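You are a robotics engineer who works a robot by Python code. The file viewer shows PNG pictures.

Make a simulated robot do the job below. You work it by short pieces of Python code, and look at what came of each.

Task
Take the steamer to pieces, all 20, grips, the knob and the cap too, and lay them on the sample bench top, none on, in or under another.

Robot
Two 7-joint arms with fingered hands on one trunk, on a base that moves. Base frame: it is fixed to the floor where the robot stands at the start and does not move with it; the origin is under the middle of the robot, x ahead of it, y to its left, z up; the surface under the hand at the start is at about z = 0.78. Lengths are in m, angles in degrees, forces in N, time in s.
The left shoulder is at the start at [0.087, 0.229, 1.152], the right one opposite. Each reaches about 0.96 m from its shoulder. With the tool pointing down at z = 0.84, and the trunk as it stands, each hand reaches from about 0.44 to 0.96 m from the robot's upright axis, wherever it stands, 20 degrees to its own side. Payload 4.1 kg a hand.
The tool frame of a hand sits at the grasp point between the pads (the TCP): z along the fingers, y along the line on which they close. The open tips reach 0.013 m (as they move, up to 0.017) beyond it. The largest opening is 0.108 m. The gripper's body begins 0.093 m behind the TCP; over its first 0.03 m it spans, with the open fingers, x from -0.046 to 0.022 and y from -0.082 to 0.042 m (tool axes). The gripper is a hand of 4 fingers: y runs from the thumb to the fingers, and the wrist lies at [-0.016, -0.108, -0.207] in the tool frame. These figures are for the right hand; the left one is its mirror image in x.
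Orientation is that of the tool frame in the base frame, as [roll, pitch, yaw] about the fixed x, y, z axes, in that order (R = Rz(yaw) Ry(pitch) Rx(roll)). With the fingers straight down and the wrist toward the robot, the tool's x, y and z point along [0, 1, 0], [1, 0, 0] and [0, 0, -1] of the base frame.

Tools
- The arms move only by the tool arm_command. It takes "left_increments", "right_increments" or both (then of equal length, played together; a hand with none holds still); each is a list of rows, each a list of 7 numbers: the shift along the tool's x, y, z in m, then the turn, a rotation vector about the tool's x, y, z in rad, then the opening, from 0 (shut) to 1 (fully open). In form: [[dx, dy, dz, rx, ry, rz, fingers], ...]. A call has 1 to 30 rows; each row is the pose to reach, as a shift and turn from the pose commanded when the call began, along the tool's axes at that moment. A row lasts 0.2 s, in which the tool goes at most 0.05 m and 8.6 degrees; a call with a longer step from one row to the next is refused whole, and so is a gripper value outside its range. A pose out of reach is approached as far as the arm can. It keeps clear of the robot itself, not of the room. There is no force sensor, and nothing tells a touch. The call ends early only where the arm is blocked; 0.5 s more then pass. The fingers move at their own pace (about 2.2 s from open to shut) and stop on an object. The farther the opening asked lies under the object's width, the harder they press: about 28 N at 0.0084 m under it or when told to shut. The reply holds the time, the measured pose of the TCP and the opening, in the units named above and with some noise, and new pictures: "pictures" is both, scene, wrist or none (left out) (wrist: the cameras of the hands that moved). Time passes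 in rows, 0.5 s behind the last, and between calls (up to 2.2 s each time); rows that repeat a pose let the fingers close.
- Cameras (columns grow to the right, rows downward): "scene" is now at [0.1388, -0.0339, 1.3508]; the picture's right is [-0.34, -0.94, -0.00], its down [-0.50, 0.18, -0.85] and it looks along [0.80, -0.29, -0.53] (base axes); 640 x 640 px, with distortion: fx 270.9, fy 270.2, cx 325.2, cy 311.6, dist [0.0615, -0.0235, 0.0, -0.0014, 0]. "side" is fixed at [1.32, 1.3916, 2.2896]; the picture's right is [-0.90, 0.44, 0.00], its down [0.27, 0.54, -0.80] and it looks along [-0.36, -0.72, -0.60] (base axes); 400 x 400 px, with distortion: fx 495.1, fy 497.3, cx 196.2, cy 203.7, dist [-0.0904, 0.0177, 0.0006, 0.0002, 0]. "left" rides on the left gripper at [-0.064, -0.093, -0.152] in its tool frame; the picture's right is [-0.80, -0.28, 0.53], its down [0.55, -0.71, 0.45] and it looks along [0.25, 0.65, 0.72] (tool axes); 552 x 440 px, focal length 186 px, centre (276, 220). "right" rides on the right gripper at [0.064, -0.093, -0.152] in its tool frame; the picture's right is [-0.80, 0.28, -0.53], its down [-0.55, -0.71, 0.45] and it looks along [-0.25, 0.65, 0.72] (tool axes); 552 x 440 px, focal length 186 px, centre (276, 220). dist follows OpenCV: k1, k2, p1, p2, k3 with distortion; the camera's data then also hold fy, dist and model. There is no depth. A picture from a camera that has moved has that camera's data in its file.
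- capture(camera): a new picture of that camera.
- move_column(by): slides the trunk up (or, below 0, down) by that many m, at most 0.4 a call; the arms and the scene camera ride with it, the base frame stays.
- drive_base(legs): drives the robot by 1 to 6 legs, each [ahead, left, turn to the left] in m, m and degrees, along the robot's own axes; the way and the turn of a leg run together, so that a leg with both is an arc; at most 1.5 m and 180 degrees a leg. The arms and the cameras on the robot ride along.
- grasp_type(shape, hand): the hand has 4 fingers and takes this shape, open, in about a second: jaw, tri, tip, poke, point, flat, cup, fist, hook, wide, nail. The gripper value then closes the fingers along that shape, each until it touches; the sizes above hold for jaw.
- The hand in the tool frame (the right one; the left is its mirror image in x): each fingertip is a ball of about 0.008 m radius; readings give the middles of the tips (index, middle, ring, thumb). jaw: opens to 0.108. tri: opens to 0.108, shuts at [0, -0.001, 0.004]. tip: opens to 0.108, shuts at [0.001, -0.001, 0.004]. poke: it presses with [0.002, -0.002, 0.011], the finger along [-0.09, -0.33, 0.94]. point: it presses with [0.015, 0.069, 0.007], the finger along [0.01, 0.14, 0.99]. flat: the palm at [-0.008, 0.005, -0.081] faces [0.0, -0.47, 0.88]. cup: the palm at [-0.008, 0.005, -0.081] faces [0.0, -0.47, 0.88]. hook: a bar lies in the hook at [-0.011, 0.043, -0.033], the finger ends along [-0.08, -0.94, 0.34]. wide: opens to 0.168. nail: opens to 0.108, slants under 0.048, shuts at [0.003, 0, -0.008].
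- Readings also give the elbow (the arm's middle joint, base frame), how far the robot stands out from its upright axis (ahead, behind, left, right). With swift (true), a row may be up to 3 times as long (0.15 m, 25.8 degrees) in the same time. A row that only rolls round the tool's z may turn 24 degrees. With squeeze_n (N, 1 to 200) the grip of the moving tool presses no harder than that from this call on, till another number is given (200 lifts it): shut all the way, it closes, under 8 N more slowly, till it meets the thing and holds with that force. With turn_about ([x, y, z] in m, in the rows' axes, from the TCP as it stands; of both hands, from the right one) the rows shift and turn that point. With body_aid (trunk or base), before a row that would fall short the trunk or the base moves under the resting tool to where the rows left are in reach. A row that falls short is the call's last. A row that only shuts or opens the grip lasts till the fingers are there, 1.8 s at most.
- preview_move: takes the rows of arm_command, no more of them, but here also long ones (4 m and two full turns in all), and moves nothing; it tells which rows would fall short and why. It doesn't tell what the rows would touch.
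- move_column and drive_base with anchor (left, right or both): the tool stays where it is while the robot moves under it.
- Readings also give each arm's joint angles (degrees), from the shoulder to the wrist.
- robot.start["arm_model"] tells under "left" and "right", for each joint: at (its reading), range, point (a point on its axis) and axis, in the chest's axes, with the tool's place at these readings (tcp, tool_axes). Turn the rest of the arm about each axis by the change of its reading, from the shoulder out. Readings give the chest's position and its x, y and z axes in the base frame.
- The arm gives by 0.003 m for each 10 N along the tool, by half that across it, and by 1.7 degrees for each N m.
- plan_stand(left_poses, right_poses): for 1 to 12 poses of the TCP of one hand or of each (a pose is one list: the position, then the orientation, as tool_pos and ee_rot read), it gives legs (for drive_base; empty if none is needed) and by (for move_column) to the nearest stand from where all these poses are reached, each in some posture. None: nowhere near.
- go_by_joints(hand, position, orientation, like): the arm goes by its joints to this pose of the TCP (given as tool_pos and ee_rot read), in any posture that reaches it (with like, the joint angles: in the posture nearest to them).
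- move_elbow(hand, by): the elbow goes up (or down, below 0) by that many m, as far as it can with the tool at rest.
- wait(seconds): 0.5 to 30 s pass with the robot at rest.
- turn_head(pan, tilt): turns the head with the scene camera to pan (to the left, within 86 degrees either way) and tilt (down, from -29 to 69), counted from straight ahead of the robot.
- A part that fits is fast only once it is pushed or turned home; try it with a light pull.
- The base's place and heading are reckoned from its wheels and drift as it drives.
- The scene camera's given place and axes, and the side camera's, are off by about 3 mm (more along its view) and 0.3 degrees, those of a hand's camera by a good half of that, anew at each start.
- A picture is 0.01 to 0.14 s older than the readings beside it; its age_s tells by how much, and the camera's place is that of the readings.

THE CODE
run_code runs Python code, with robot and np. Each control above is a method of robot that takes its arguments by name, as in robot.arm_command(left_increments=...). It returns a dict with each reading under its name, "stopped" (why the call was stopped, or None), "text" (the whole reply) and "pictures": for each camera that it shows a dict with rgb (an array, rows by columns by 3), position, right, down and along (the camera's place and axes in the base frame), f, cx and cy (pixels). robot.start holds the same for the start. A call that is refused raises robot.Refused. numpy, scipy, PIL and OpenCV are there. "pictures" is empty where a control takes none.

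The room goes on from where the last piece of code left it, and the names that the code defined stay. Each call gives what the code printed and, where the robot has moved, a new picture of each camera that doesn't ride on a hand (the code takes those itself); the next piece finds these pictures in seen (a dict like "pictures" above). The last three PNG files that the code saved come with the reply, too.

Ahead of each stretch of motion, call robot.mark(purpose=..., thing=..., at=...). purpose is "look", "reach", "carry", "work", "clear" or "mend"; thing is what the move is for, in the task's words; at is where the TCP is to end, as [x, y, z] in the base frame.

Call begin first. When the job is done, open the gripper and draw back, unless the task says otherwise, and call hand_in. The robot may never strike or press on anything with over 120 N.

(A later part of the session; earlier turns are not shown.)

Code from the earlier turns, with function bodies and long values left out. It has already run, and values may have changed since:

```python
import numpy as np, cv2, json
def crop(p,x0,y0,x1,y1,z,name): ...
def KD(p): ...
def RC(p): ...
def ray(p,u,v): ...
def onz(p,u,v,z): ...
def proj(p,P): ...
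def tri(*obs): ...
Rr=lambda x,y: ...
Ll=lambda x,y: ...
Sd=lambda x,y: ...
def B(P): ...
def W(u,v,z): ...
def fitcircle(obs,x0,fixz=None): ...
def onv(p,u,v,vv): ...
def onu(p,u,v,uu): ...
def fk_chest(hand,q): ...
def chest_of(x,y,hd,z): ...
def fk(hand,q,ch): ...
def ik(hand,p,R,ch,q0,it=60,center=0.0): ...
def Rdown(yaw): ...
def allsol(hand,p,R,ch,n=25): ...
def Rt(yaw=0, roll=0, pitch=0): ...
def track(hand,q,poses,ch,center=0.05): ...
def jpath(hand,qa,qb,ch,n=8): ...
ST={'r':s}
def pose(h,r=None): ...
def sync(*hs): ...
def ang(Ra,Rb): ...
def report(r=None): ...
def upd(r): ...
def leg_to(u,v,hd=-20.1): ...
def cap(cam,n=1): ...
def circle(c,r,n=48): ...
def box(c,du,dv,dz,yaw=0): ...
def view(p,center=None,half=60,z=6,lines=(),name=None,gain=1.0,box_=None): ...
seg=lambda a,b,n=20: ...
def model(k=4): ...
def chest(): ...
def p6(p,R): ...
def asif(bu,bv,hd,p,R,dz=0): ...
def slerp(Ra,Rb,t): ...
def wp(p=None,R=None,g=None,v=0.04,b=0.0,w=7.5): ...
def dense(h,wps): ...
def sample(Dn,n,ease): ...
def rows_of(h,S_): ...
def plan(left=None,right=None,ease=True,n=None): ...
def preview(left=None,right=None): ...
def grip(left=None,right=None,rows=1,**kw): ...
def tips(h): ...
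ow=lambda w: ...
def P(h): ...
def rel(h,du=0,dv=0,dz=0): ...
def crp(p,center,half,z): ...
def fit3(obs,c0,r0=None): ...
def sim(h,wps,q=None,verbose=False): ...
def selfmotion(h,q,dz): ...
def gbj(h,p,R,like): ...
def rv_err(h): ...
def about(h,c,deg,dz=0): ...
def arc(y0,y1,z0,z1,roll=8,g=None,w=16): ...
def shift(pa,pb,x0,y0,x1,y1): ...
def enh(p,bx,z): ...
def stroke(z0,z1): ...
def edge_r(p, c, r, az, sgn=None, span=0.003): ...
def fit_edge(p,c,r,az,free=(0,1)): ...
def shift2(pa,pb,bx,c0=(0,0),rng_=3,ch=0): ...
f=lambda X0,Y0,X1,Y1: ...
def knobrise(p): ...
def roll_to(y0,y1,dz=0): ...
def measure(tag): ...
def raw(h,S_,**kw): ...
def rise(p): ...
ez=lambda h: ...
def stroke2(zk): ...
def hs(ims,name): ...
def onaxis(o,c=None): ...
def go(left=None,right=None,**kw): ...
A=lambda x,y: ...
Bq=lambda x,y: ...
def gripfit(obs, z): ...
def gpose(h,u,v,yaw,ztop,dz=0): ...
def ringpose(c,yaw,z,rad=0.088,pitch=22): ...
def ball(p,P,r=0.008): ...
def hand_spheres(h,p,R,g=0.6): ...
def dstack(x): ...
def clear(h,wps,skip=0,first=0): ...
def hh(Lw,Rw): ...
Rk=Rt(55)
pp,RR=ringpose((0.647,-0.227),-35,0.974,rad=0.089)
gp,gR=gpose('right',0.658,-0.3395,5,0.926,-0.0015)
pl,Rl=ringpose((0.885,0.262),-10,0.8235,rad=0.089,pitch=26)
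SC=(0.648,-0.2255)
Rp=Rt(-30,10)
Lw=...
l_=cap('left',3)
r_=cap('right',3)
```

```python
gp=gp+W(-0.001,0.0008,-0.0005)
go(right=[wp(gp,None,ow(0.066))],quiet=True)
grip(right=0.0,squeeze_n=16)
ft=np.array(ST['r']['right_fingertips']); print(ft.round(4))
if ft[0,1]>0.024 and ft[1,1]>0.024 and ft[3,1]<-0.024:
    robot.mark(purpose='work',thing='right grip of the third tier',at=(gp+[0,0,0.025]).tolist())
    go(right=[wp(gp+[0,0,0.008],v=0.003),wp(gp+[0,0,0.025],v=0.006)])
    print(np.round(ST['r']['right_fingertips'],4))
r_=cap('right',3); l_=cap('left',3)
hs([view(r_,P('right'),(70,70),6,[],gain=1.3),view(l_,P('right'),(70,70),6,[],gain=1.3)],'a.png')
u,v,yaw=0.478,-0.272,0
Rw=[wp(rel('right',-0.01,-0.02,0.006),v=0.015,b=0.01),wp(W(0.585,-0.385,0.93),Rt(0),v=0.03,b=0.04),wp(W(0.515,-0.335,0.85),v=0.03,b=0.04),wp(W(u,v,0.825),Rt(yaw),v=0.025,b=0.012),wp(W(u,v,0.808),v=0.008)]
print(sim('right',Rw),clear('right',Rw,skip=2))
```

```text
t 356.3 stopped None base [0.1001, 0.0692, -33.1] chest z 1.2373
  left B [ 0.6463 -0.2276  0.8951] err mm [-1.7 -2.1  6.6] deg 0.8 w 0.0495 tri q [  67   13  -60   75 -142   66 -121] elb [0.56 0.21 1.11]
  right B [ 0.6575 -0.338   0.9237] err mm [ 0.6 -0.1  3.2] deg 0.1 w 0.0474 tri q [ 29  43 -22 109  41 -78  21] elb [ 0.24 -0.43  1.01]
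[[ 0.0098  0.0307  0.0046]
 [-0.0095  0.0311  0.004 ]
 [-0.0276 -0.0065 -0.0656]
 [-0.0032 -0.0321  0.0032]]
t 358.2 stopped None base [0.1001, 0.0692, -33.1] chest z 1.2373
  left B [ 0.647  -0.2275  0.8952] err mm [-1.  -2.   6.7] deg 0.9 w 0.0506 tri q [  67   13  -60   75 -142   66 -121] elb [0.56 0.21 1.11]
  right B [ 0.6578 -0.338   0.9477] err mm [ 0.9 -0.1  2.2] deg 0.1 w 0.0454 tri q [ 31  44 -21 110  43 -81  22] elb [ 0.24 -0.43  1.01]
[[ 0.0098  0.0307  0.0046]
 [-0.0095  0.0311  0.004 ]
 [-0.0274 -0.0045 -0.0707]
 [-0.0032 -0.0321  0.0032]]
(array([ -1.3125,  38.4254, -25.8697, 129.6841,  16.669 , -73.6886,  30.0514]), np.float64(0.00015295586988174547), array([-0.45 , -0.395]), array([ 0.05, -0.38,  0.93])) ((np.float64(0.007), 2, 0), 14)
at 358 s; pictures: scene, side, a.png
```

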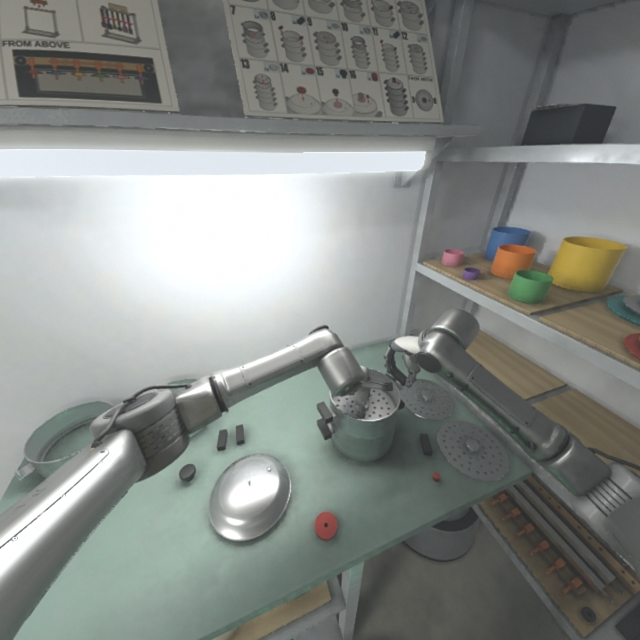

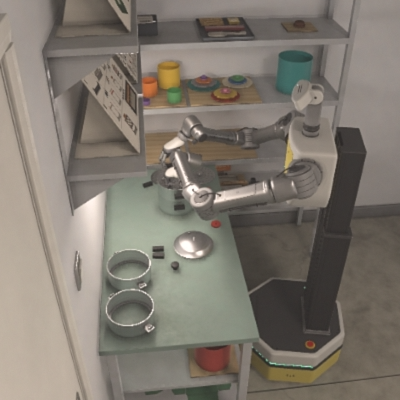

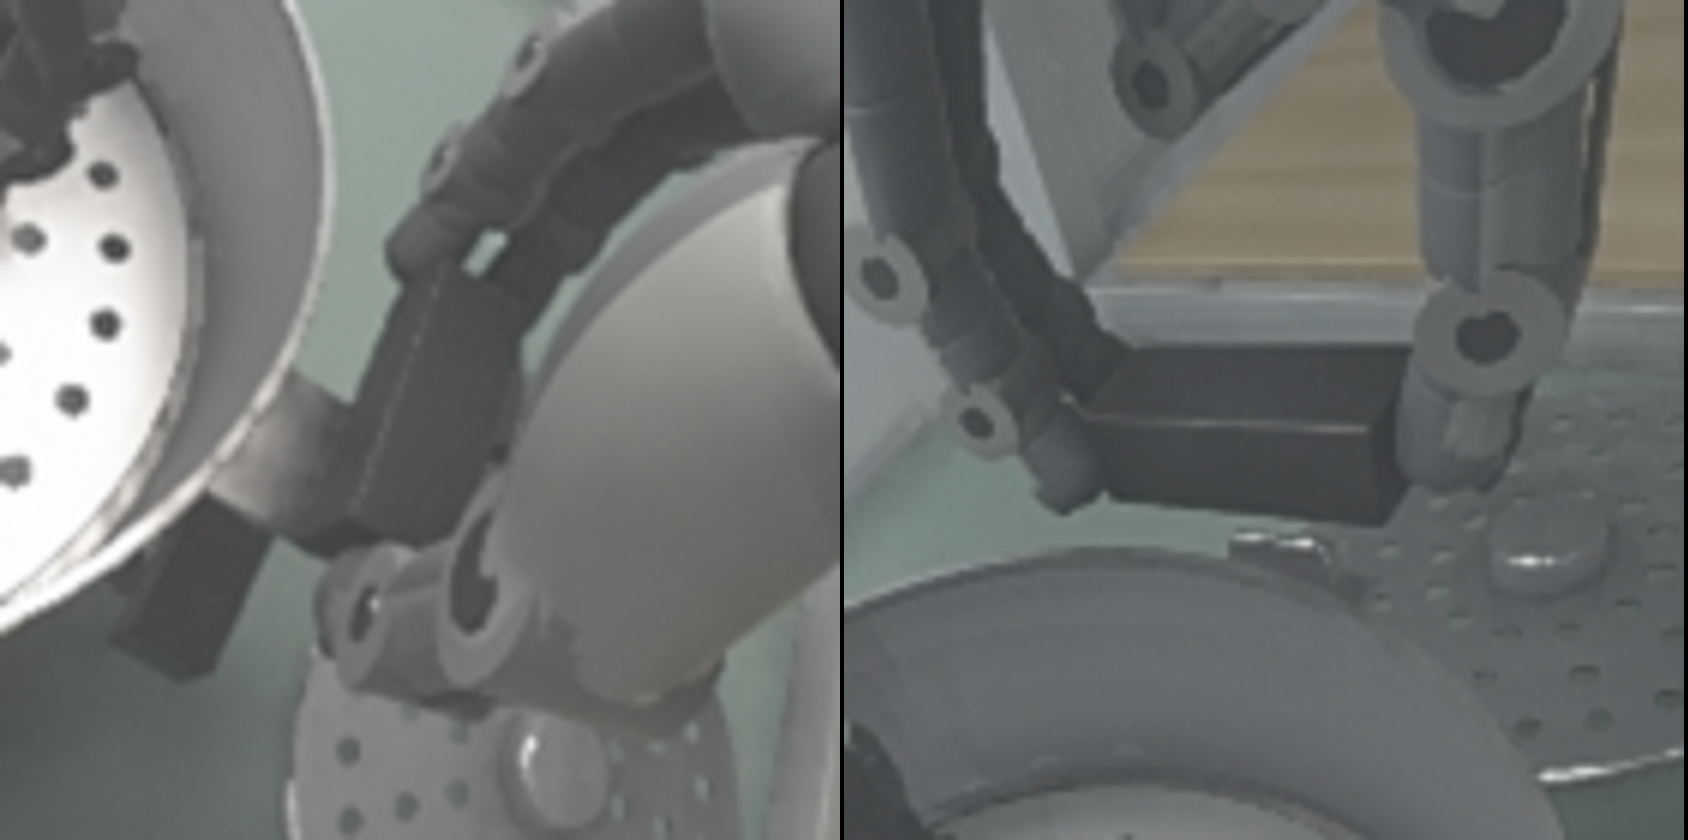

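```python
Rw=[wp(rel('right',-0.008,-0.026,0.008),v=0.015,b=0.012),wp(W(0.585,-0.385,0.93),Rt(0),v=0.03,b=0.04),wp(W(0.515,-0.335,0.85),v=0.03,b=0.04),wp(W(u,v,0.825),Rt(yaw),v=0.025,b=0.012),wp(W(u,v,0.808),v=0.008)]
lp,lR=gpose('left',0.638,-0.111,5,0.926,-0.0015)
Lw=[wp(W(*SC,0.974),v=0.02,b=0.02),wp(lp+[0,0,0.06],lR,ow(0.074),b=0.015),wp(lp+[0,0,0.04])]
print(hh(Lw,Rw),clear('left',Lw))
robot.mark(purpose='carry',thing='right grip of the third tier',at=W(u,v,0.795).tolist())
go(Lw,Rw,squeeze_n=10)
print(np.round(ST['r']['right_fingertips'],4))
r_=cap('right',3); l_=cap('left',4)
gc=W(0.638,-0.111,0.926)
hs([view(r_,P('right'),(100,100),4.2,box(W(u,v,0.7935),0.0505,0.019,0.0135,yaw)[1:2],gain=1.3),view(l_,gc,(50,50),9,box(gc,0.0505,0.019,0.0135,5)+[ball(l_,t) for t in tips('left')],gain=1.3)],'a.png')
```

```text
(np.float64(0.045), 0, 14, 14) ((np.float64(0.023), 9, 0), 10)
t 361.5 stopped None base [0.1001, 0.0692, -33.1] chest z 1.2363
  left B [ 0.6377 -0.1126  0.9623] err mm [-0.3 -0.8  1.3] deg 0.3 w 0.0731 tri q [  82   21  -71   90 -134   98  -81] elb [0.59 0.22 1.21]
  right B [ 0.4801 -0.2719  0.8081] err mm [2.1 0.1 0.1] deg 0.2 w 0.046 tri q [ -2  38 -26 131  16 -75  30] elb [ 0.05 -0.38  0.93]
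[[ 0.0082  0.0303  0.004 ]
 [-0.0091  0.0301  0.0044]
 [-0.0274 -0.0045 -0.0707]
 [-0.0028 -0.0335  0.0034]]
at 361 s; pictures: scene, side, a.png
```

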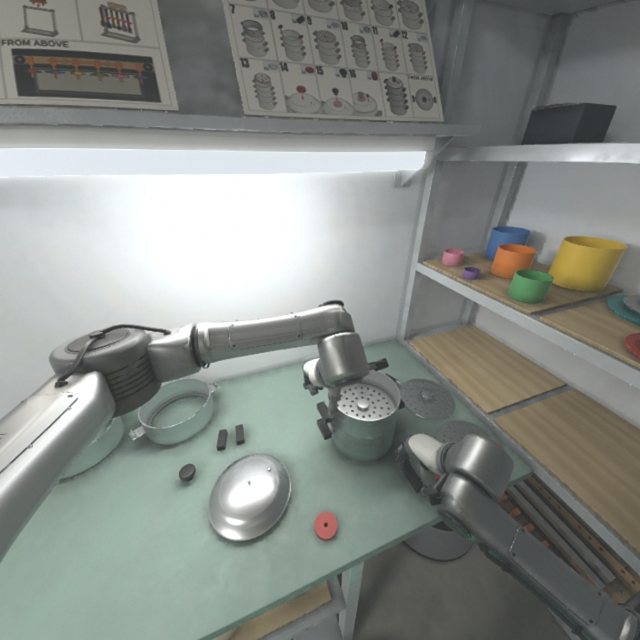

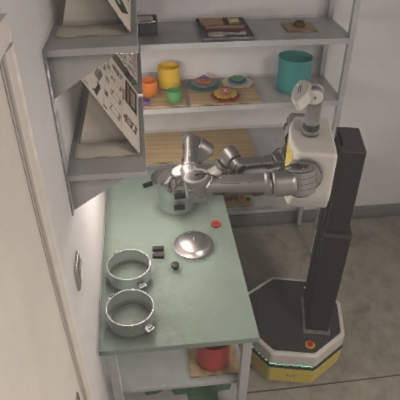

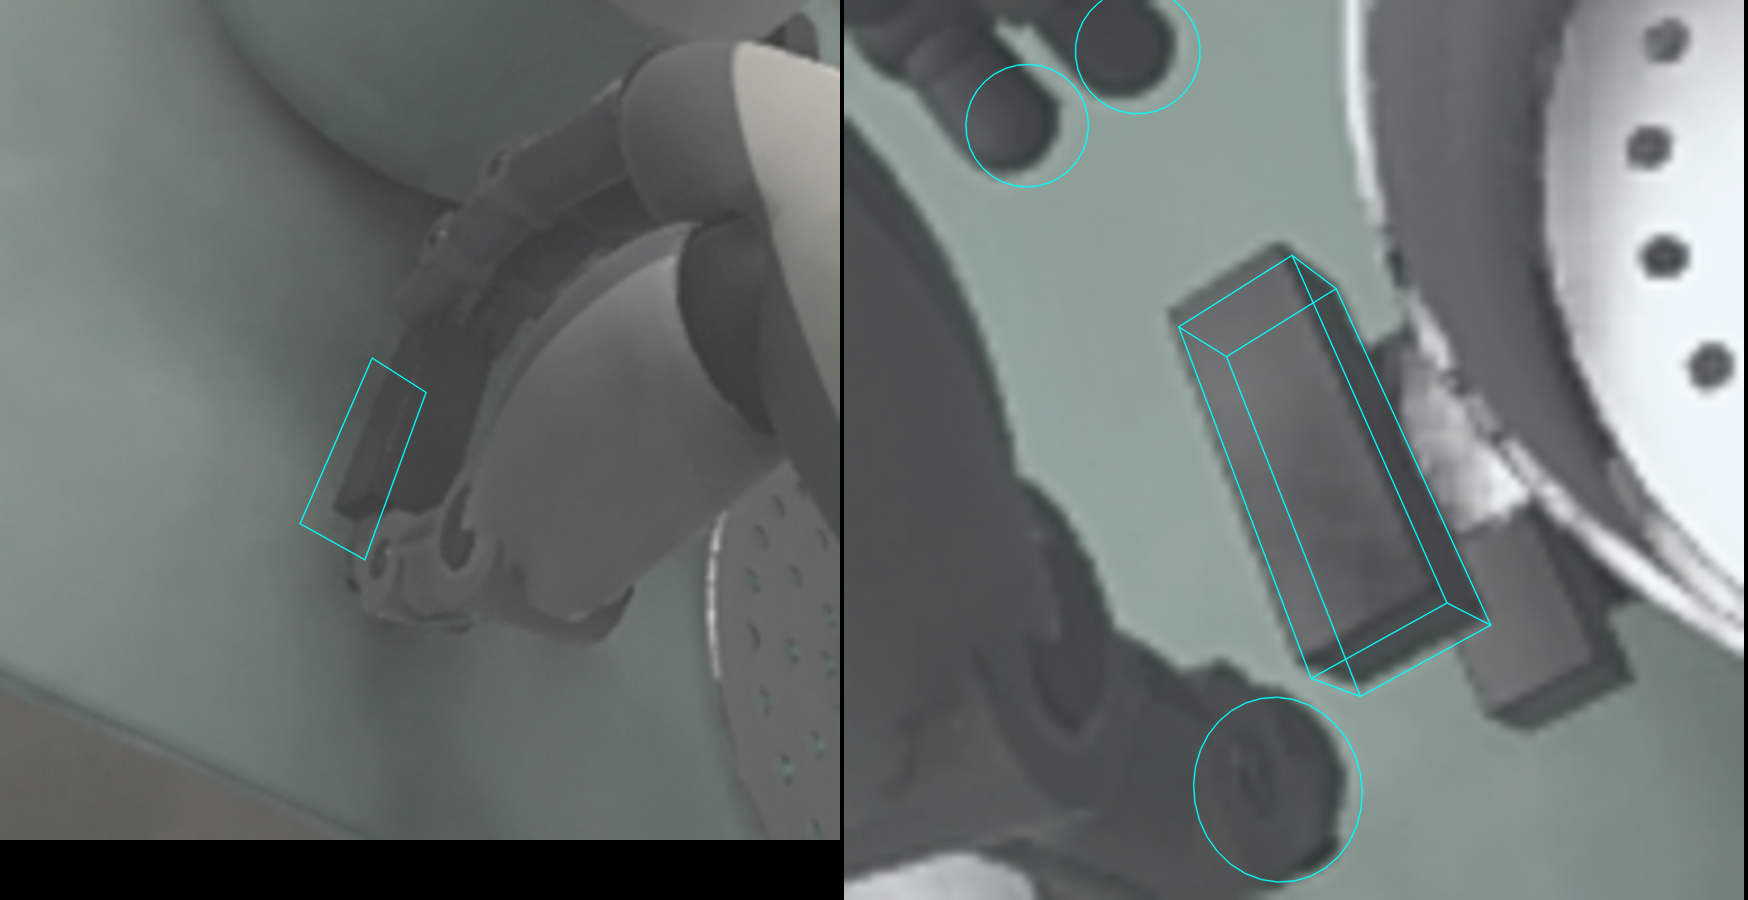

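```python
go(right=[wp(W(u,v,0.7925),v=0.004)])
Rw=[wp(W(u,v,0.83),None,ow(0.066),v=0.015,b=0.012),wp(W(0.50,-0.33,0.93),Rt(25),ow(0.055),b=0.04),wp(W(0.57,-0.29,0.99),Rt(50),ow(0.046),b=0.04),wp(W(*SC,0.975),Rk,b=0.025),wp(W(*SC,0.919),v=0.02)]
print(sim('right',Rw,verbose=True),clear('right',Rw),hh(None,Rw)); preview(None,Rw)
```

```text
t 363.0 stopped None base [0.1001, 0.0692, -33.1] chest z 1.2364
  left B [ 0.6375 -0.1127  0.9624] err mm [-0.5 -0.9  1.4] deg 0.4 w 0.0734 tri q [  82   21  -71   90 -134   98  -81] elb [0.58 0.22 1.21]
  right B [ 0.4782 -0.2726  0.7929] err mm [ 0.2 -0.6  0.4] deg 0.2 w 0.0463 tri q [ -2  38 -26 129  15 -72  29] elb [ 0.05 -0.37  0.93]
[ 0.48 -0.27  0.8 ] [ -2.  37. -26. 128.  16. -72.  29.] 0.0 [ 0.05 -0.37  0.92] [ 0.37 -0.29  1.  ]
[ 0.48 -0.27  0.8 ] [ -2.  38. -26. 129.  16. -73.  29.] 0.0 [ 0.05 -0.37  0.93] [ 0.37 -0.29  1.01]
[ 0.48 -0.27  0.81] [ -2.  38. -26. 130.  17. -74.  30.] 0.0 [ 0.05 -0.38  0.93] [ 0.37 -0.29  1.01]
[ 0.48 -0.27  0.81] [ -1.  38. -25. 130.  17. -75.  30.] 0.0 [ 0.05 -0.38  0.93] [ 0.37 -0.29  1.02]
[ 0.48 -0.27  0.82] [ -1.  38. -25. 131.  17. -75.  30.] 0.0 [ 0.06 -0.38  0.93] [ 0.37 -0.29  1.02]
[ 0.48 -0.27  0.82] [ -1.  39. -25. 132.  18. -76.  30.] 0.0 [ 0.06 -0.38  0.93] [ 0.37 -0.29  1.03]
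[ 0.48 -0.27  0.83] [  0.  40. -24. 133.  20. -77.  30.] 0.0 [ 0.06 -0.39  0.93] [ 0.37 -0.29  1.04]
[ 0.48 -0.29  0.86] [  2.  45. -21. 134.  30. -76.  25.] 0.0 [ 0.07 -0.42  0.96] [ 0.38 -0.32  1.07]
[ 0.49 -0.31  0.89] [  5.  51. -17. 134.  42. -74.  19.] 0.0 [ 0.08 -0.45  0.99] [ 0.39 -0.35  1.1 ]
[ 0.5  -0.32  0.92] [  8.  56. -14. 132.  54. -72.  12.] 0.0 [ 0.09 -0.47  1.03] [ 0.41 -0.38  1.12]
[ 0.51 -0.32  0.94] [ 13.  59. -14. 130.  64. -72.   5.] 0.0 [ 0.11 -0.49  1.05] [ 0.43 -0.39  1.15]
[ 0.53 -0.31  0.96] [ 20.  59. -16. 127.  71. -73.  -2.] 0.0 [ 0.15 -0.49  1.06] [ 0.46 -0.39  1.17]
[ 0.56 -0.3   0.98] [ 26.  58. -18. 123.  77. -76.  -8.] 0.0 [ 0.18 -0.49  1.07] [ 0.49 -0.39  1.18]
[ 0.59 -0.28  0.99] [ 34.  55. -22. 118.  80. -78. -13.] 0.0 [ 0.22 -0.48  1.08] [ 0.53 -0.37  1.19]
[ 0.62 -0.25  0.98] [ 38.  51. -26. 113.  79. -78. -15.] 0.0 [ 0.26 -0.46  1.07] [ 0.56 -0.35  1.19]
[ 0.64 -0.23  0.97] [ 42.  47. -29. 108.  77. -78. -17.] 0.0 [ 0.29 -0.44  1.07] [ 0.59 -0.33  1.18]
[ 0.65 -0.23  0.95] [ 41.  45. -30. 107.  76. -77. -18.] 0.0 [ 0.29 -0.43  1.06] [ 0.6  -0.32  1.16]
[ 0.65 -0.23  0.93] [ 39.  45. -31. 106.  74. -75. -20.] 0.0 [ 0.28 -0.43  1.05] [ 0.6  -0.32  1.14]
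[ 0.65 -0.23  0.92] [ 39.  44. -31. 105.  74. -74. -20.] 0.0 [ 0.28 -0.43  1.05] [ 0.6  -0.32  1.13]
(array([ 38.789 ,  44.1917, -31.324 , 105.121 ,  73.6702, -74.4032, -20.2395]), np.float64(0.00012357063007972975), array([-0.491, -0.389]), array([ 0.28, -0.43,  1.05])) ((np.float64(0.018), 11, 1), 19) (np.float64(0.039), 16, 14, 14)
preview 19 rows: every row is in reach
at 363 s; pictures: scene, side
```

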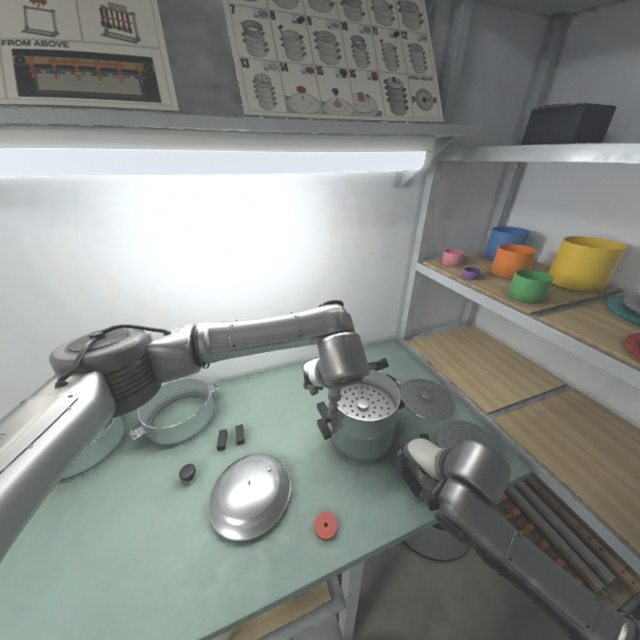

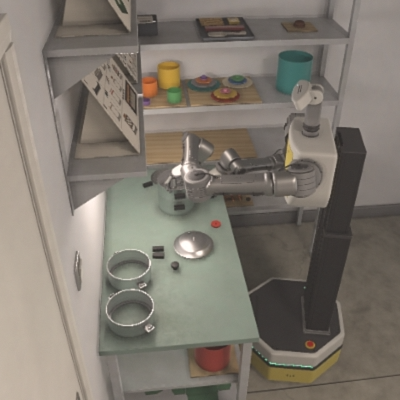

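```python
Rw=[wp(W(u,v,0.83),None,ow(0.066),v=0.015,b=0.012),wp(W(0.49,-0.285,0.93),Rt(10),ow(0.055),b=0.04),wp(W(0.555,-0.26,0.995),Rt(30),ow(0.046),b=0.04),wp(W(*SC,0.975),Rk,b=0.025),wp(W(*SC,0.919),v=0.02)]
print(sim('right',Rw),clear('right',Rw),hh(None,Rw)); ok=preview(None,Rw)
if ok and hh(None,Rw)[0]>0.015:
    robot.mark(purpose='clear',thing='right grip of the third tier',at=W(u,v,0.83).tolist())
    go(right=[wp(W(u,v,0.7915),v=0.002),wp(W(u,v,0.7925),None,ow(0.066))],quiet=True)
    robot.mark(purpose='reach',thing='plate of the third tier (by its knob)',at=W(*SC,0.8925).tolist())
    go(right=Rw)
    r_=cap('right',3)
    hs([view(r_,W(*SC,0.8925),(70,70),6,[circle(W(*SC,0.8925),0.0155)]+[ball(r_,t) for t in tips('right')])],'a.png')
```

```text
(array([ 37.5273,  41.7843, -28.2723, 104.9476,  71.9778, -77.3802, -21.1482]), np.float64(0.00015770905765488354), array([-0.461, -0.328]), array([ 0.28, -0.42,  1.03])) ((np.float64(0.014), 10, 0), 19) (np.float64(0.035), 12, 14, 10)
preview 19 rows: every row is in reach
t 369.3 stopped None base [0.1001, 0.0692, -33.1] chest z 1.235
  left B [ 0.6378 -0.1126  0.9623] err mm [-0.2 -0.8  1.3] deg 0.4 w 0.0734 tri q [  82   21  -71   90 -134   98  -81] elb [0.59 0.22 1.21]
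  right B [ 0.6486 -0.2248  0.9197] err mm [0.6 0.7 0.7] deg 0.2 w 0.0467 tri q [ 38  42 -28 106  72 -78 -20] elb [ 0.28 -0.42  1.03]
at 369 s; pictures: scene, side, a.png
```

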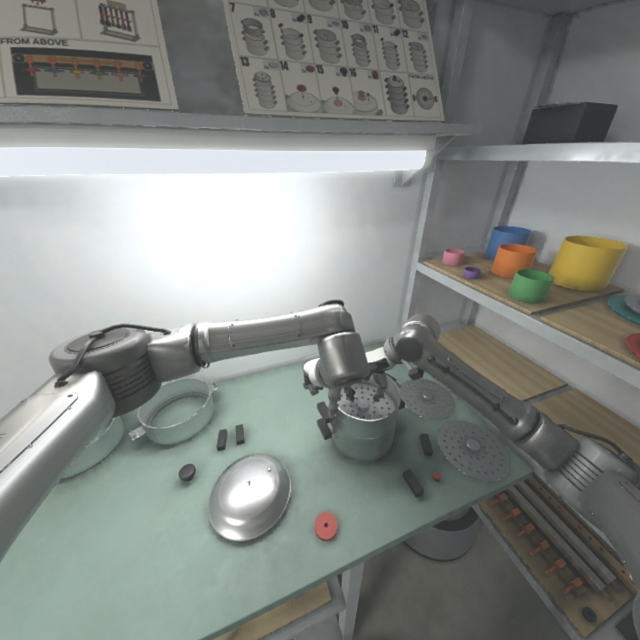

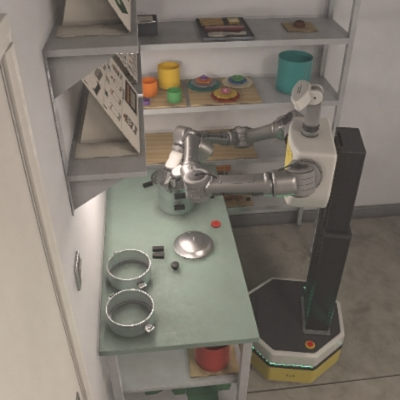

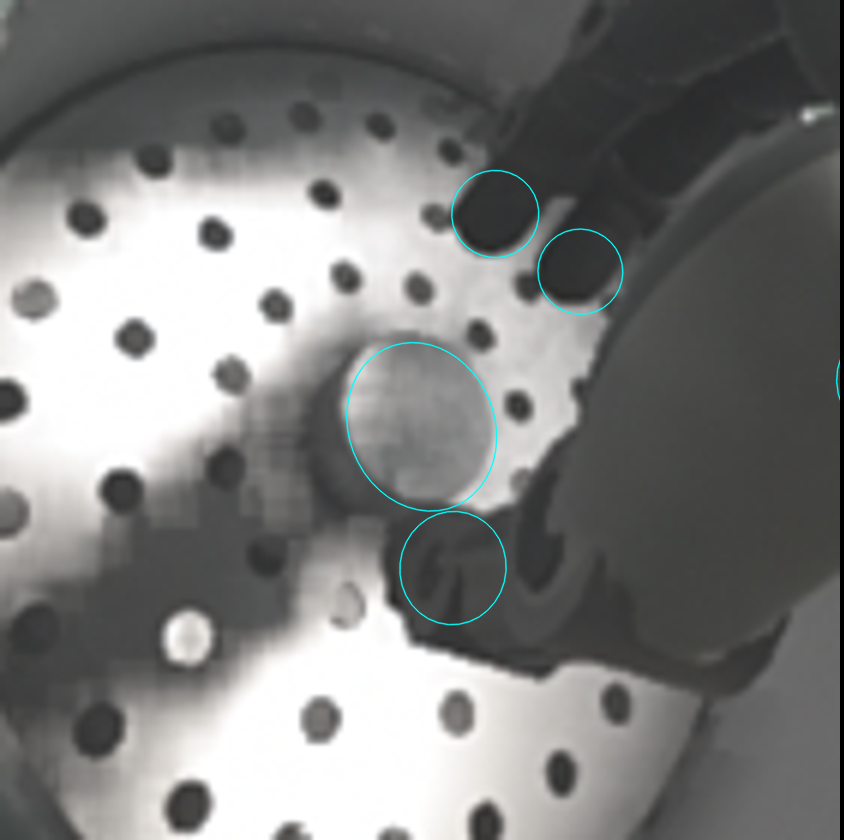

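```python
lp,lR=gpose('left',0.640,-0.1103,5,0.926,-0.0015)
go(left=[wp(lp+[0,0,0.01],lR,v=0.012),wp(lp,None,ow(0.07),v=0.004)],right=[wp(W(*SC,0.90),v=0.012),wp(W(*SC,0.893),v=0.004)])
grip(right=0.0,squeeze_n=16)
print(np.round(ST['r']['right_fingertips'],4))
l_=cap('left',3); r_=cap('right',3)
hs([view(r_,P('right'),(70,70),6,[]),view(l_,P('left'),(60,60),7,box(W(0.6393,-0.111,0.926),0.0505,0.019,0.0135,5)+[ball(l_,t) for t in tips('left')],gain=1.3)],'a.png')
```

```text
t 371.0 stopped None base [0.1001, 0.0692, -33.1] chest z 1.235
  left B [ 0.639  -0.1118  0.923 ] err mm [-1.  -0.7  2. ] deg 0.4 w 0.0707 tri q [  79   19  -74   88 -136   95  -80] elb [0.58 0.22 1.19]
  right B [ 0.6479 -0.227   0.8949] err mm [-0.1 -1.5  1.9] deg 0.1 w 0.0467 tri q [ 36  41 -29 105  70 -76 -22] elb [ 0.28 -0.42  1.02]
t 372.7 stopped None base [0.1001, 0.0692, -33.1] chest z 1.235
  left B [ 0.6391 -0.1119  0.9231] err mm [-1.  -0.8  2.1] deg 0.4 w 0.0707 tri q [  79   19  -74   88 -136   95  -80] elb [0.58 0.22 1.19]
  right B [ 0.648  -0.2271  0.8952] err mm [ 0.  -1.6  2.2] deg 0.1 w 0.0239 tri q [ 36  41 -29 105  70 -76 -22] elb [ 0.28 -0.42  1.02]
[[ 0.0103  0.0186  0.0042]
 [-0.0093  0.0178  0.0044]
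 [-0.0267 -0.0075 -0.0658]
 [-0.0009 -0.0208  0.0035]]
at 373 s; pictures: scene, side, a.png
```

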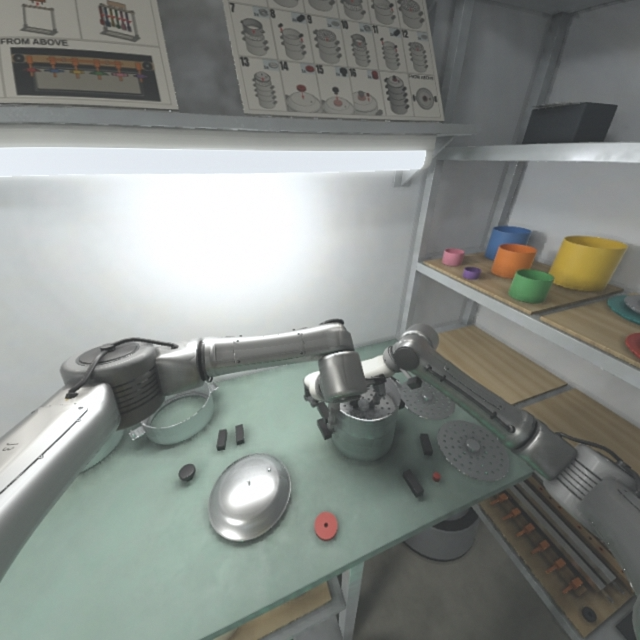

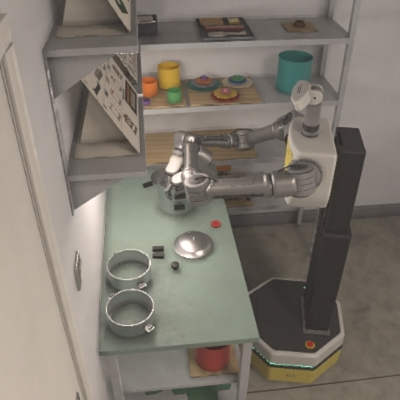

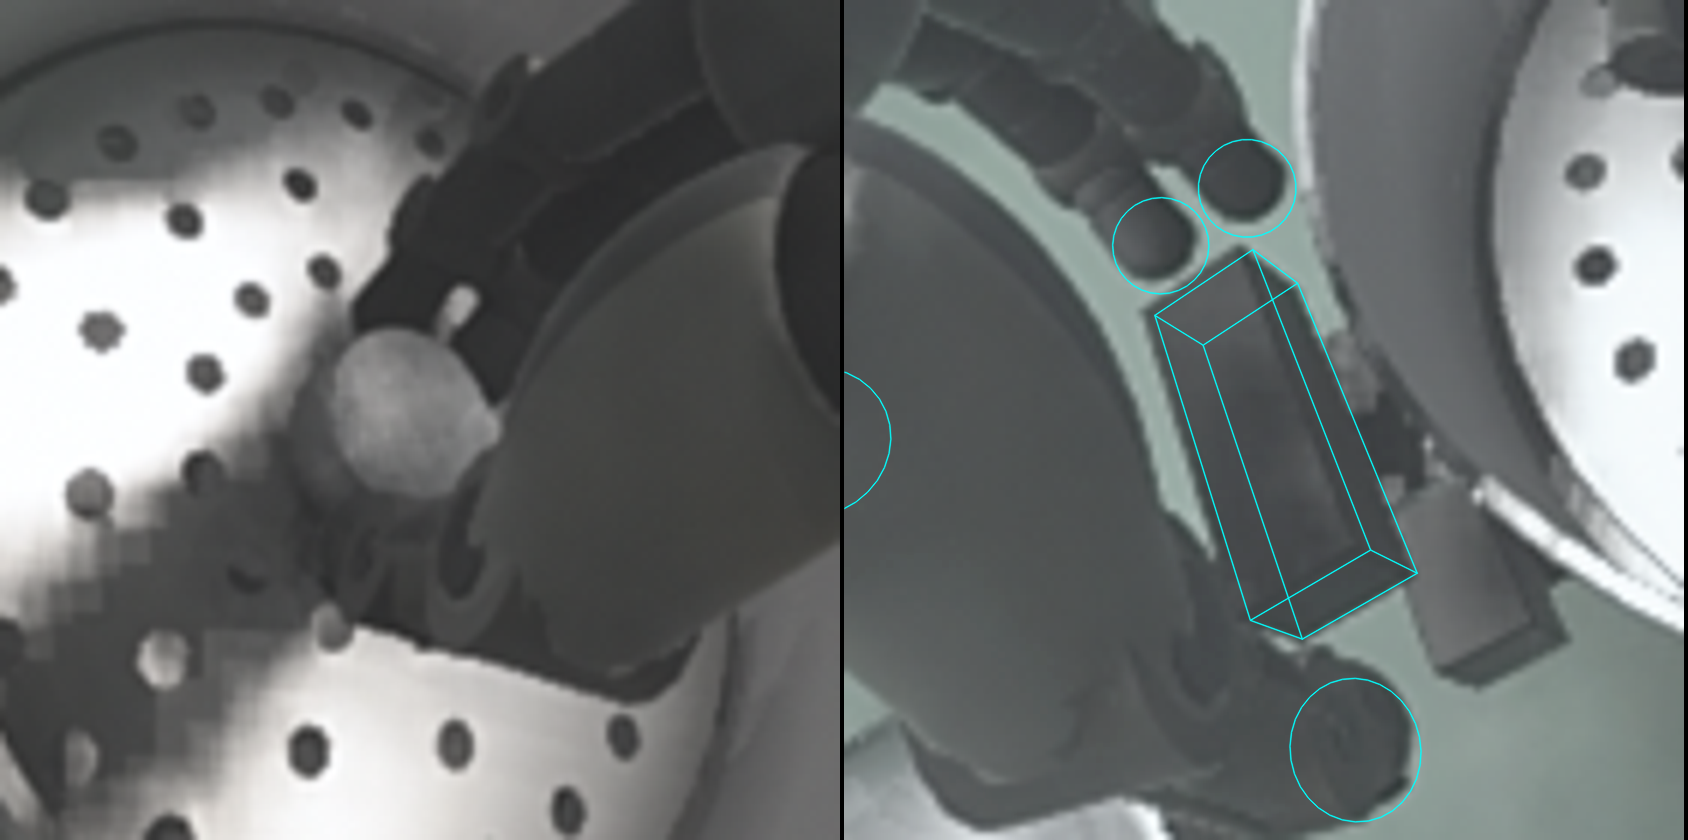

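```python
robot.mark(purpose='work',thing='left grip of the third tier',at=(lp+[0,0,0.025]).tolist())
go(right=[wp(W(*SC,0.8885),v=0.003)],quiet=True)
grip(left=0.0,squeeze_n=16)
ft=np.array(ST['r']['left_fingertips']); print(ft.round(4))
if ft[0,1]>0.024 and ft[1,1]>0.024 and ft[3,1]<-0.024:
    go(left=[wp(lp+[0,0,0.008],v=0.003),wp(lp+[0,0,0.025],v=0.006)])
    print(np.round(ST['r']['left_fingertips'],4))
r_=cap('right',3); l_=cap('left',3)
hs([view(r_,P('left'),(70,70),6,[],gain=1.3),view(l_,P('left'),(70,70),6,[],gain=1.3)],'a.png')
for (pu,pv) in [(0.845,-0.275),(0.85,-0.24),(0.86,-0.27),(0.83,-0.09),(0.85,-0.07)]:
  for yw in (-10,10,30):
    Rw=[wp(W(*SC,0.98)),wp(W(pu,pv,0.975),Rt(yw),b=0.03),wp(W(pu,pv,0.797))]
    q,e,mv,el=sim('right',Rw); print(pu,pv,yw,q.round(),round(e,4),mv,clear('right',Rw,skip=3))
```

```text
t 375.3 stopped None base [0.1001, 0.0692, -33.1] chest z 1.2354
  left B [ 0.6384 -0.1116  0.9231] err mm [-1.6 -0.5  2.1] deg 0.4 w 0.0463 tri q [  79   19  -74   88 -136   95  -80] elb [0.59 0.22 1.19]
  right B [ 0.6483 -0.2266  0.8946] err mm [ 0.3 -1.1  6.1] deg 0.1 w 0.0234 tri q [ 36  41 -29 104  70 -76 -22] elb [ 0.27 -0.42  1.02]
[[-0.0098  0.0297  0.0046]
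 [ 0.0099  0.0307  0.0033]
 [ 0.0273 -0.0069 -0.0648]
 [ 0.0032 -0.0327  0.0028]]
t 378.0 stopped None base [0.1, 0.0692, -33.1] chest z 1.2354
  left B [ 0.6401 -0.1125  0.9475] err mm [ 0.1 -1.4  1.5] deg 0.4 w 0.0458 tri q [  81   20  -73   89 -134   96  -81] elb [0.58 0.22 1.2 ]
  right B [ 0.649  -0.2258  0.8933] err mm [ 1.  -0.3  4.8] deg 0.1 w 0.0232 tri q [ 36  41 -29 104  70 -76 -22] elb [ 0.27 -0.42  1.02]
[[-0.0104  0.0306  0.0045]
 [ 0.0088  0.0312  0.0032]
 [ 0.0273 -0.0041 -0.0709]
 [ 0.0032 -0.0327  0.0028]]
0.845 -0.275 -10 [ 51.  19. -39.  52.  27. -53.  32.] 0.0002 [-0.427 -0.323] ((np.float64(0.002), 15, 12), 16)
0.845 -0.275 10 [ 53.  21. -37.  49.  45. -50.   2.] 0.0002 [-0.427 -0.325] ((np.float64(-0.003), 13, 14), 14)
0.845 -0.275 30 [ 60.  19. -34.  33.  67. -52. -36.] 0.0002 [-0.427 -0.343] ((np.float64(-0.003), 12, 14), 13)
0.85 -0.24 -10 [ 52.  16. -41.  51.  24. -54.  36.] 0.0002 [-0.426 -0.323] ((np.float64(-0.001), 15, 12), 16)
0.85 -0.24 10 [ 53.  18. -39.  50.  42. -50.   6.] 0.0002 [-0.427 -0.323] ((np.float64(-0.001), 13, 14), 14)
0.85 -0.24 30 [ 59.  17. -36.  37.  64. -51. -30.] 0.0002 [-0.426 -0.323] ((np.float64(-0.002), 12, 14), 13)
0.86 -0.27 -10 [ 54.  17. -40.  45.  28. -50.  31.] 0.0002 [-0.426 -0.323] ((np.float64(0.011), 15, 12), 16)
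0.86 -0.27 10 [ 56.  18. -37.  41.  47. -47.  -1.] 0.0002 [-0.427 -0.324] ((np.float64(0.001), 13, 14), 14)
0.86 -0.27 30 [ 65.  19. -52.  27.  85. -46. -37.] 0.0103 [-0.426 -0.338] ((np.float64(-0.001), 12, 14), 13)
0.83 -0.09 -10 [ 51.   8. -48.  59.  15. -62.  52.] 0.0002 [-0.425 -0.323] ((np.float64(0.027), 5, 0), 16)
0.83 -0.09 10 [ 51.  11. -46.  61.  28. -55.  27.] 0.0002 [-0.426 -0.323] ((np.float64(0.021), 13, 12), 14)
0.83 -0.09 30 [ 53.  12. -44.  57.  47. -53.  -3.] 0.0002 [-0.427 -0.323] ((np.float64(0.017), 13, 12), 14)
0.85 -0.07 -10 [ 55.   4. -49.  50.  16. -59.  52.] 0.0002 [-0.427 -0.323] ((np.float64(0.027), 5, 1), 17)
0.85 -0.07 10 [ 55.   7. -47.  52.  29. -52.  26.] 0.0002 [-0.424 -0.323] ((np.float64(0.027), 4, 2), 14)
0.85 -0.07 30 [ 58.   8. -44.  48.  49. -50.  -5.] 0.0002 [-0.424 -0.323] ((np.float64(0.027), 4, 2), 14)
at 378 s; pictures: scene, side, a.png
```

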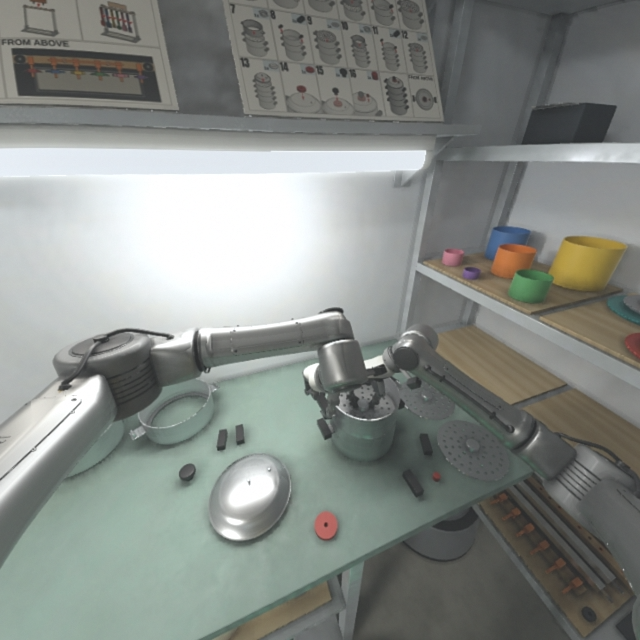

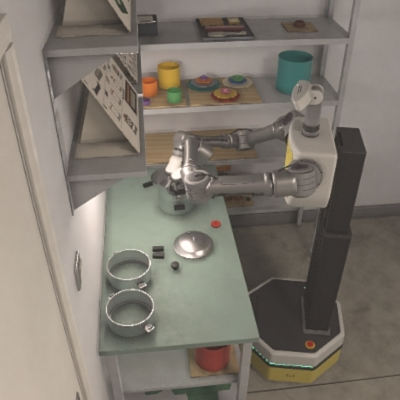

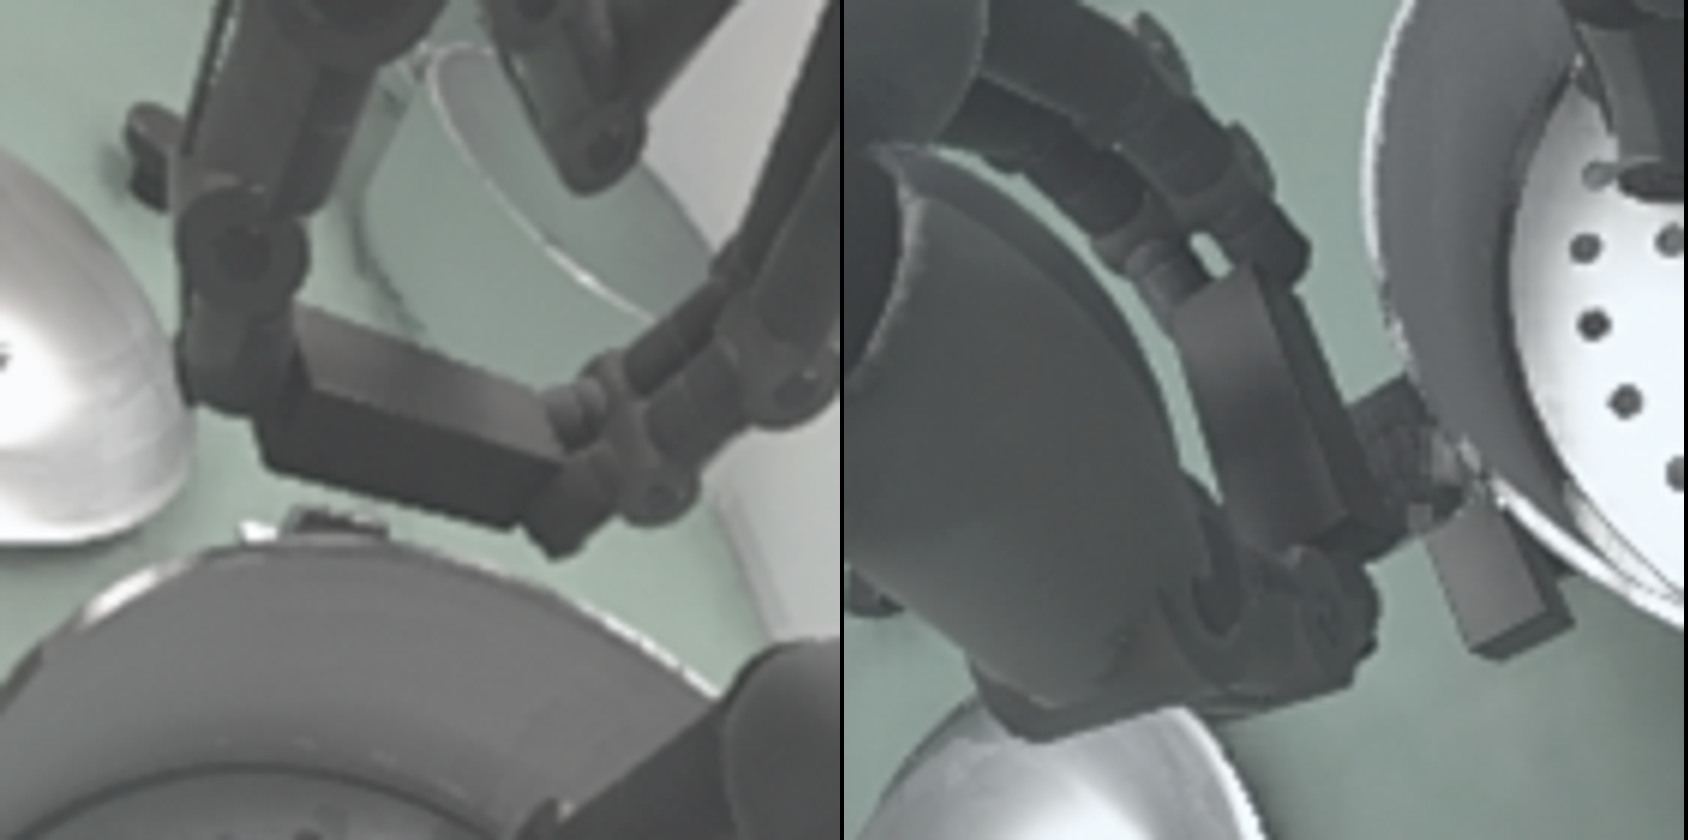

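```python
lu,lv=0.757,0.05
robot.mark(purpose='carry',thing='left grip of the third tier',at=W(lu,lv,0.795).tolist())
go(left=[wp(rel('left',0.015,0.045,0.006),v=0.02)],squeeze_n=10,quiet=True)
Lw=[wp(W(lu-0.015,lv-0.015,0.90),Rt(0),v=0.025,b=0.05),wp(W(lu,lv,0.825),v=0.02,b=0.01),wp(W(lu,lv,0.805),v=0.008),wp(W(lu,lv,0.7922),v=0.004)]
Rw=[wp(W(*SC,0.90),v=0.005),wp(W(*SC,0.98),v=0.012)]
print(hh(Lw,Rw),sim('left',Lw),clear('left',Lw))
go(Lw,Rw)
print(np.round(ST['r']['left_fingertips'],4),np.round(ST['r']['right_fingertips'],4))
r_=cap('right',3); l_=cap('left',3)
hs([view(r_,P('right'),(130,110),4,[circle(W(*SC,0.98-0.0135),0.085)]),view(l_,P('left'),(70,70),6,box(W(lu,lv,0.7935),0.0505,0.019,0.0135,0)[1:2],gain=1.3)],'a.png')
```

```text
(np.float64(0.105), 0, 3, 7) (array([  65.4894,   36.4387,  -78.6971,   81.9796, -143.0848,   67.1223,  -94.5655]), np.float64(0.00016143798740658388), array([ 0.277, -0.05 ]), array([0.58, 0.36, 1.13])) ((np.float64(0.03), 0, 0), 16)
t 383.0 stopped None base [0.1, 0.0692, -33.1] chest z 1.2367
  left B [0.7581 0.0477 0.7928] err mm [ 1.1 -2.3  0.6] deg 0.2 w 0.0438 tri q [  66   37  -79   83 -144   68  -94] elb [0.57 0.36 1.14]
  right B [ 0.6476 -0.226   0.9818] err mm [-0.4 -0.5  1.8] deg 0.2 w 0.0231 tri q [ 42  44 -25 109  76 -83 -16] elb [ 0.29 -0.43  1.06]
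[[-0.0093  0.0274  0.0041]
 [ 0.0106  0.031   0.0036]
 [ 0.0273 -0.0041 -0.0709]
 [ 0.0032 -0.0327  0.0028]] [[ 0.0103  0.0186  0.0042]
 [-0.0093  0.0182  0.004 ]
 [-0.0267 -0.0047 -0.0705]
 [-0.0009 -0.0208  0.0035]]
at 383 s; pictures: scene, side, a.png
```

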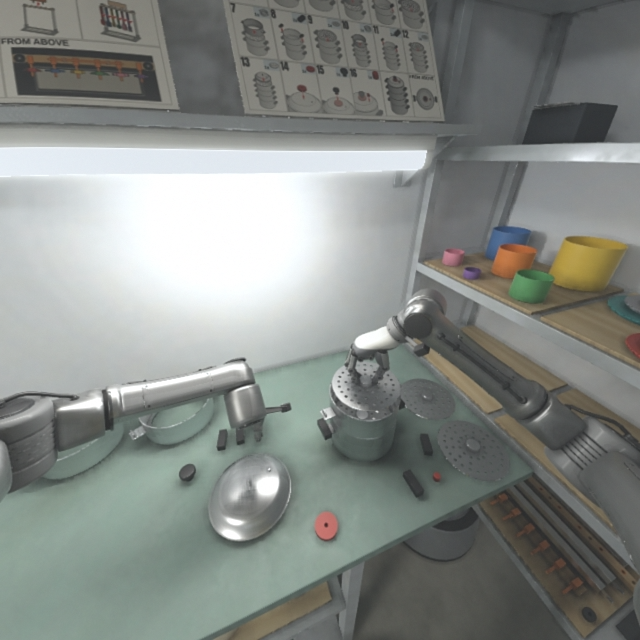

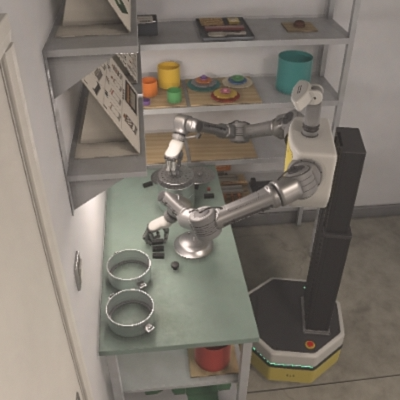

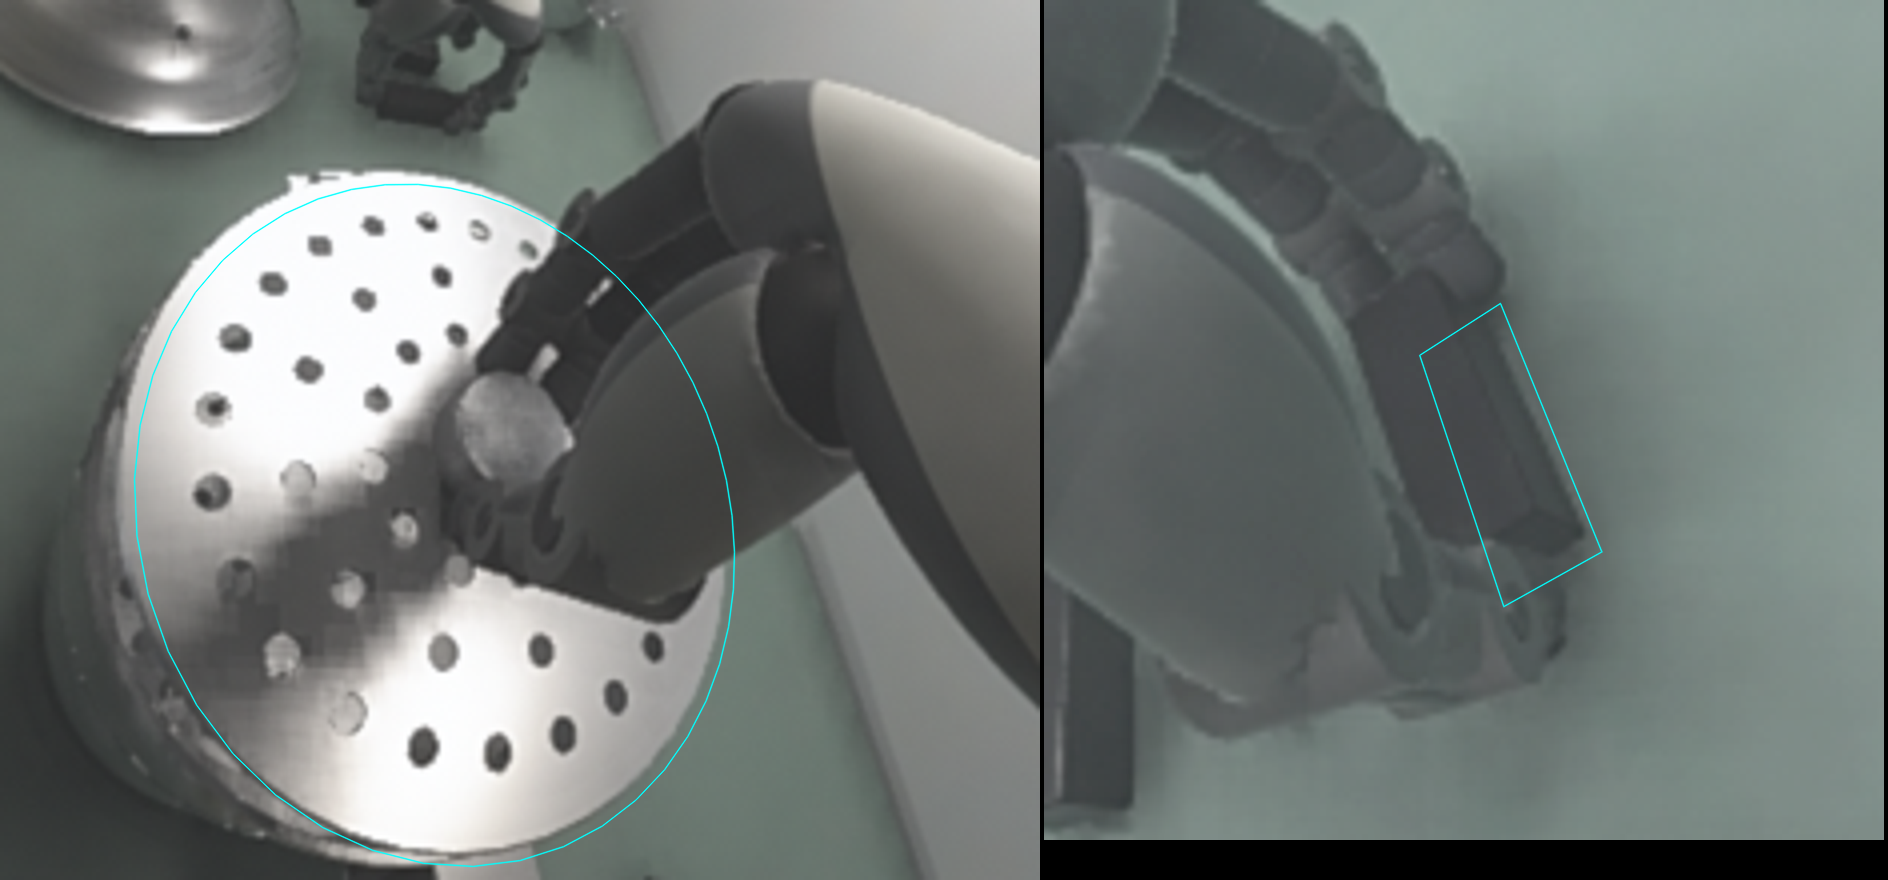

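```python
robot.mark(purpose='clear',thing='left grip of the third tier',at=W(0.60,0.06,0.96).tolist())
go(left=[wp(W(lu,lv,0.7913),v=0.002),wp(W(lu,lv,0.7925),None,ow(0.066))],quiet=True)
pu,pv=0.855,-0.062
Lw=[wp(W(lu,lv,0.83),v=0.015,b=0.01),wp(W(0.70,0.07,0.92),Rt(-15,0,10),ow(0.05),b=0.04),wp(W(0.60,0.06,0.96),RR,ow(0.04))]
go(Lw,quiet=True)
Rw=[wp(W(0.75,-0.15,0.98),Rt(30),v=0.028,b=0.04),wp(W(pu-0.005,pv-0.003,0.96),Rt(10),v=0.028,b=0.04),wp(W(pu,pv,0.84),v=0.028,b=0.01),wp(W(pu,pv,0.815),v=0.012)]
print(sim('right',Rw),clear('right',Rw),hh(None,Rw))
robot.mark(purpose='carry',thing='plate of the third tier',at=W(pu,pv,0.797).tolist())
if hh(None,Rw)[0]>0.03: go(right=Rw)
r_=cap('right',3); l_=cap('left',3)
hs([view(r_,P('right'),(170,150),3,[circle(W(pu,pv,0.815-0.0135),0.085),circle(W(pu,pv,0.783),0.085)],gain=1.3),view(l_,P('right'),(120,110),4,[circle(W(pu,pv,0.815-0.0135),0.085)],gain=1.3)],'a.png')
```

```text
(array([ 55.9227,   6.9419, -46.2695,  52.8157,  29.485 , -54.2684,  26.4806]), np.float64(0.00022280792483051626), array([-0.42 , -0.313]), array([ 0.43, -0.2 ,  1.04])) ((np.float64(0.028), 3, 2), 17) (np.float64(0.102), 14, 4, 14)
t 393.2 stopped None base [0.1001, 0.0692, -33.1] chest z 1.2353
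  left B [0.5996 0.061  0.9611] err mm [-0.4  1.   1.1] deg 0.2 w 0.0413 tri q [  69   58  -78  137 -163   70  -94] elb [0.55 0.48 1.22]
  right B [ 0.8557 -0.0624  0.8185] err mm [ 0.7 -0.4  3.5] deg 0.3 w 0.0223 tri q [ 55   7 -45  54  28 -56  26] elb [ 0.42 -0.2   1.04]
at 393 s; pictures: scene, side, a.png
```

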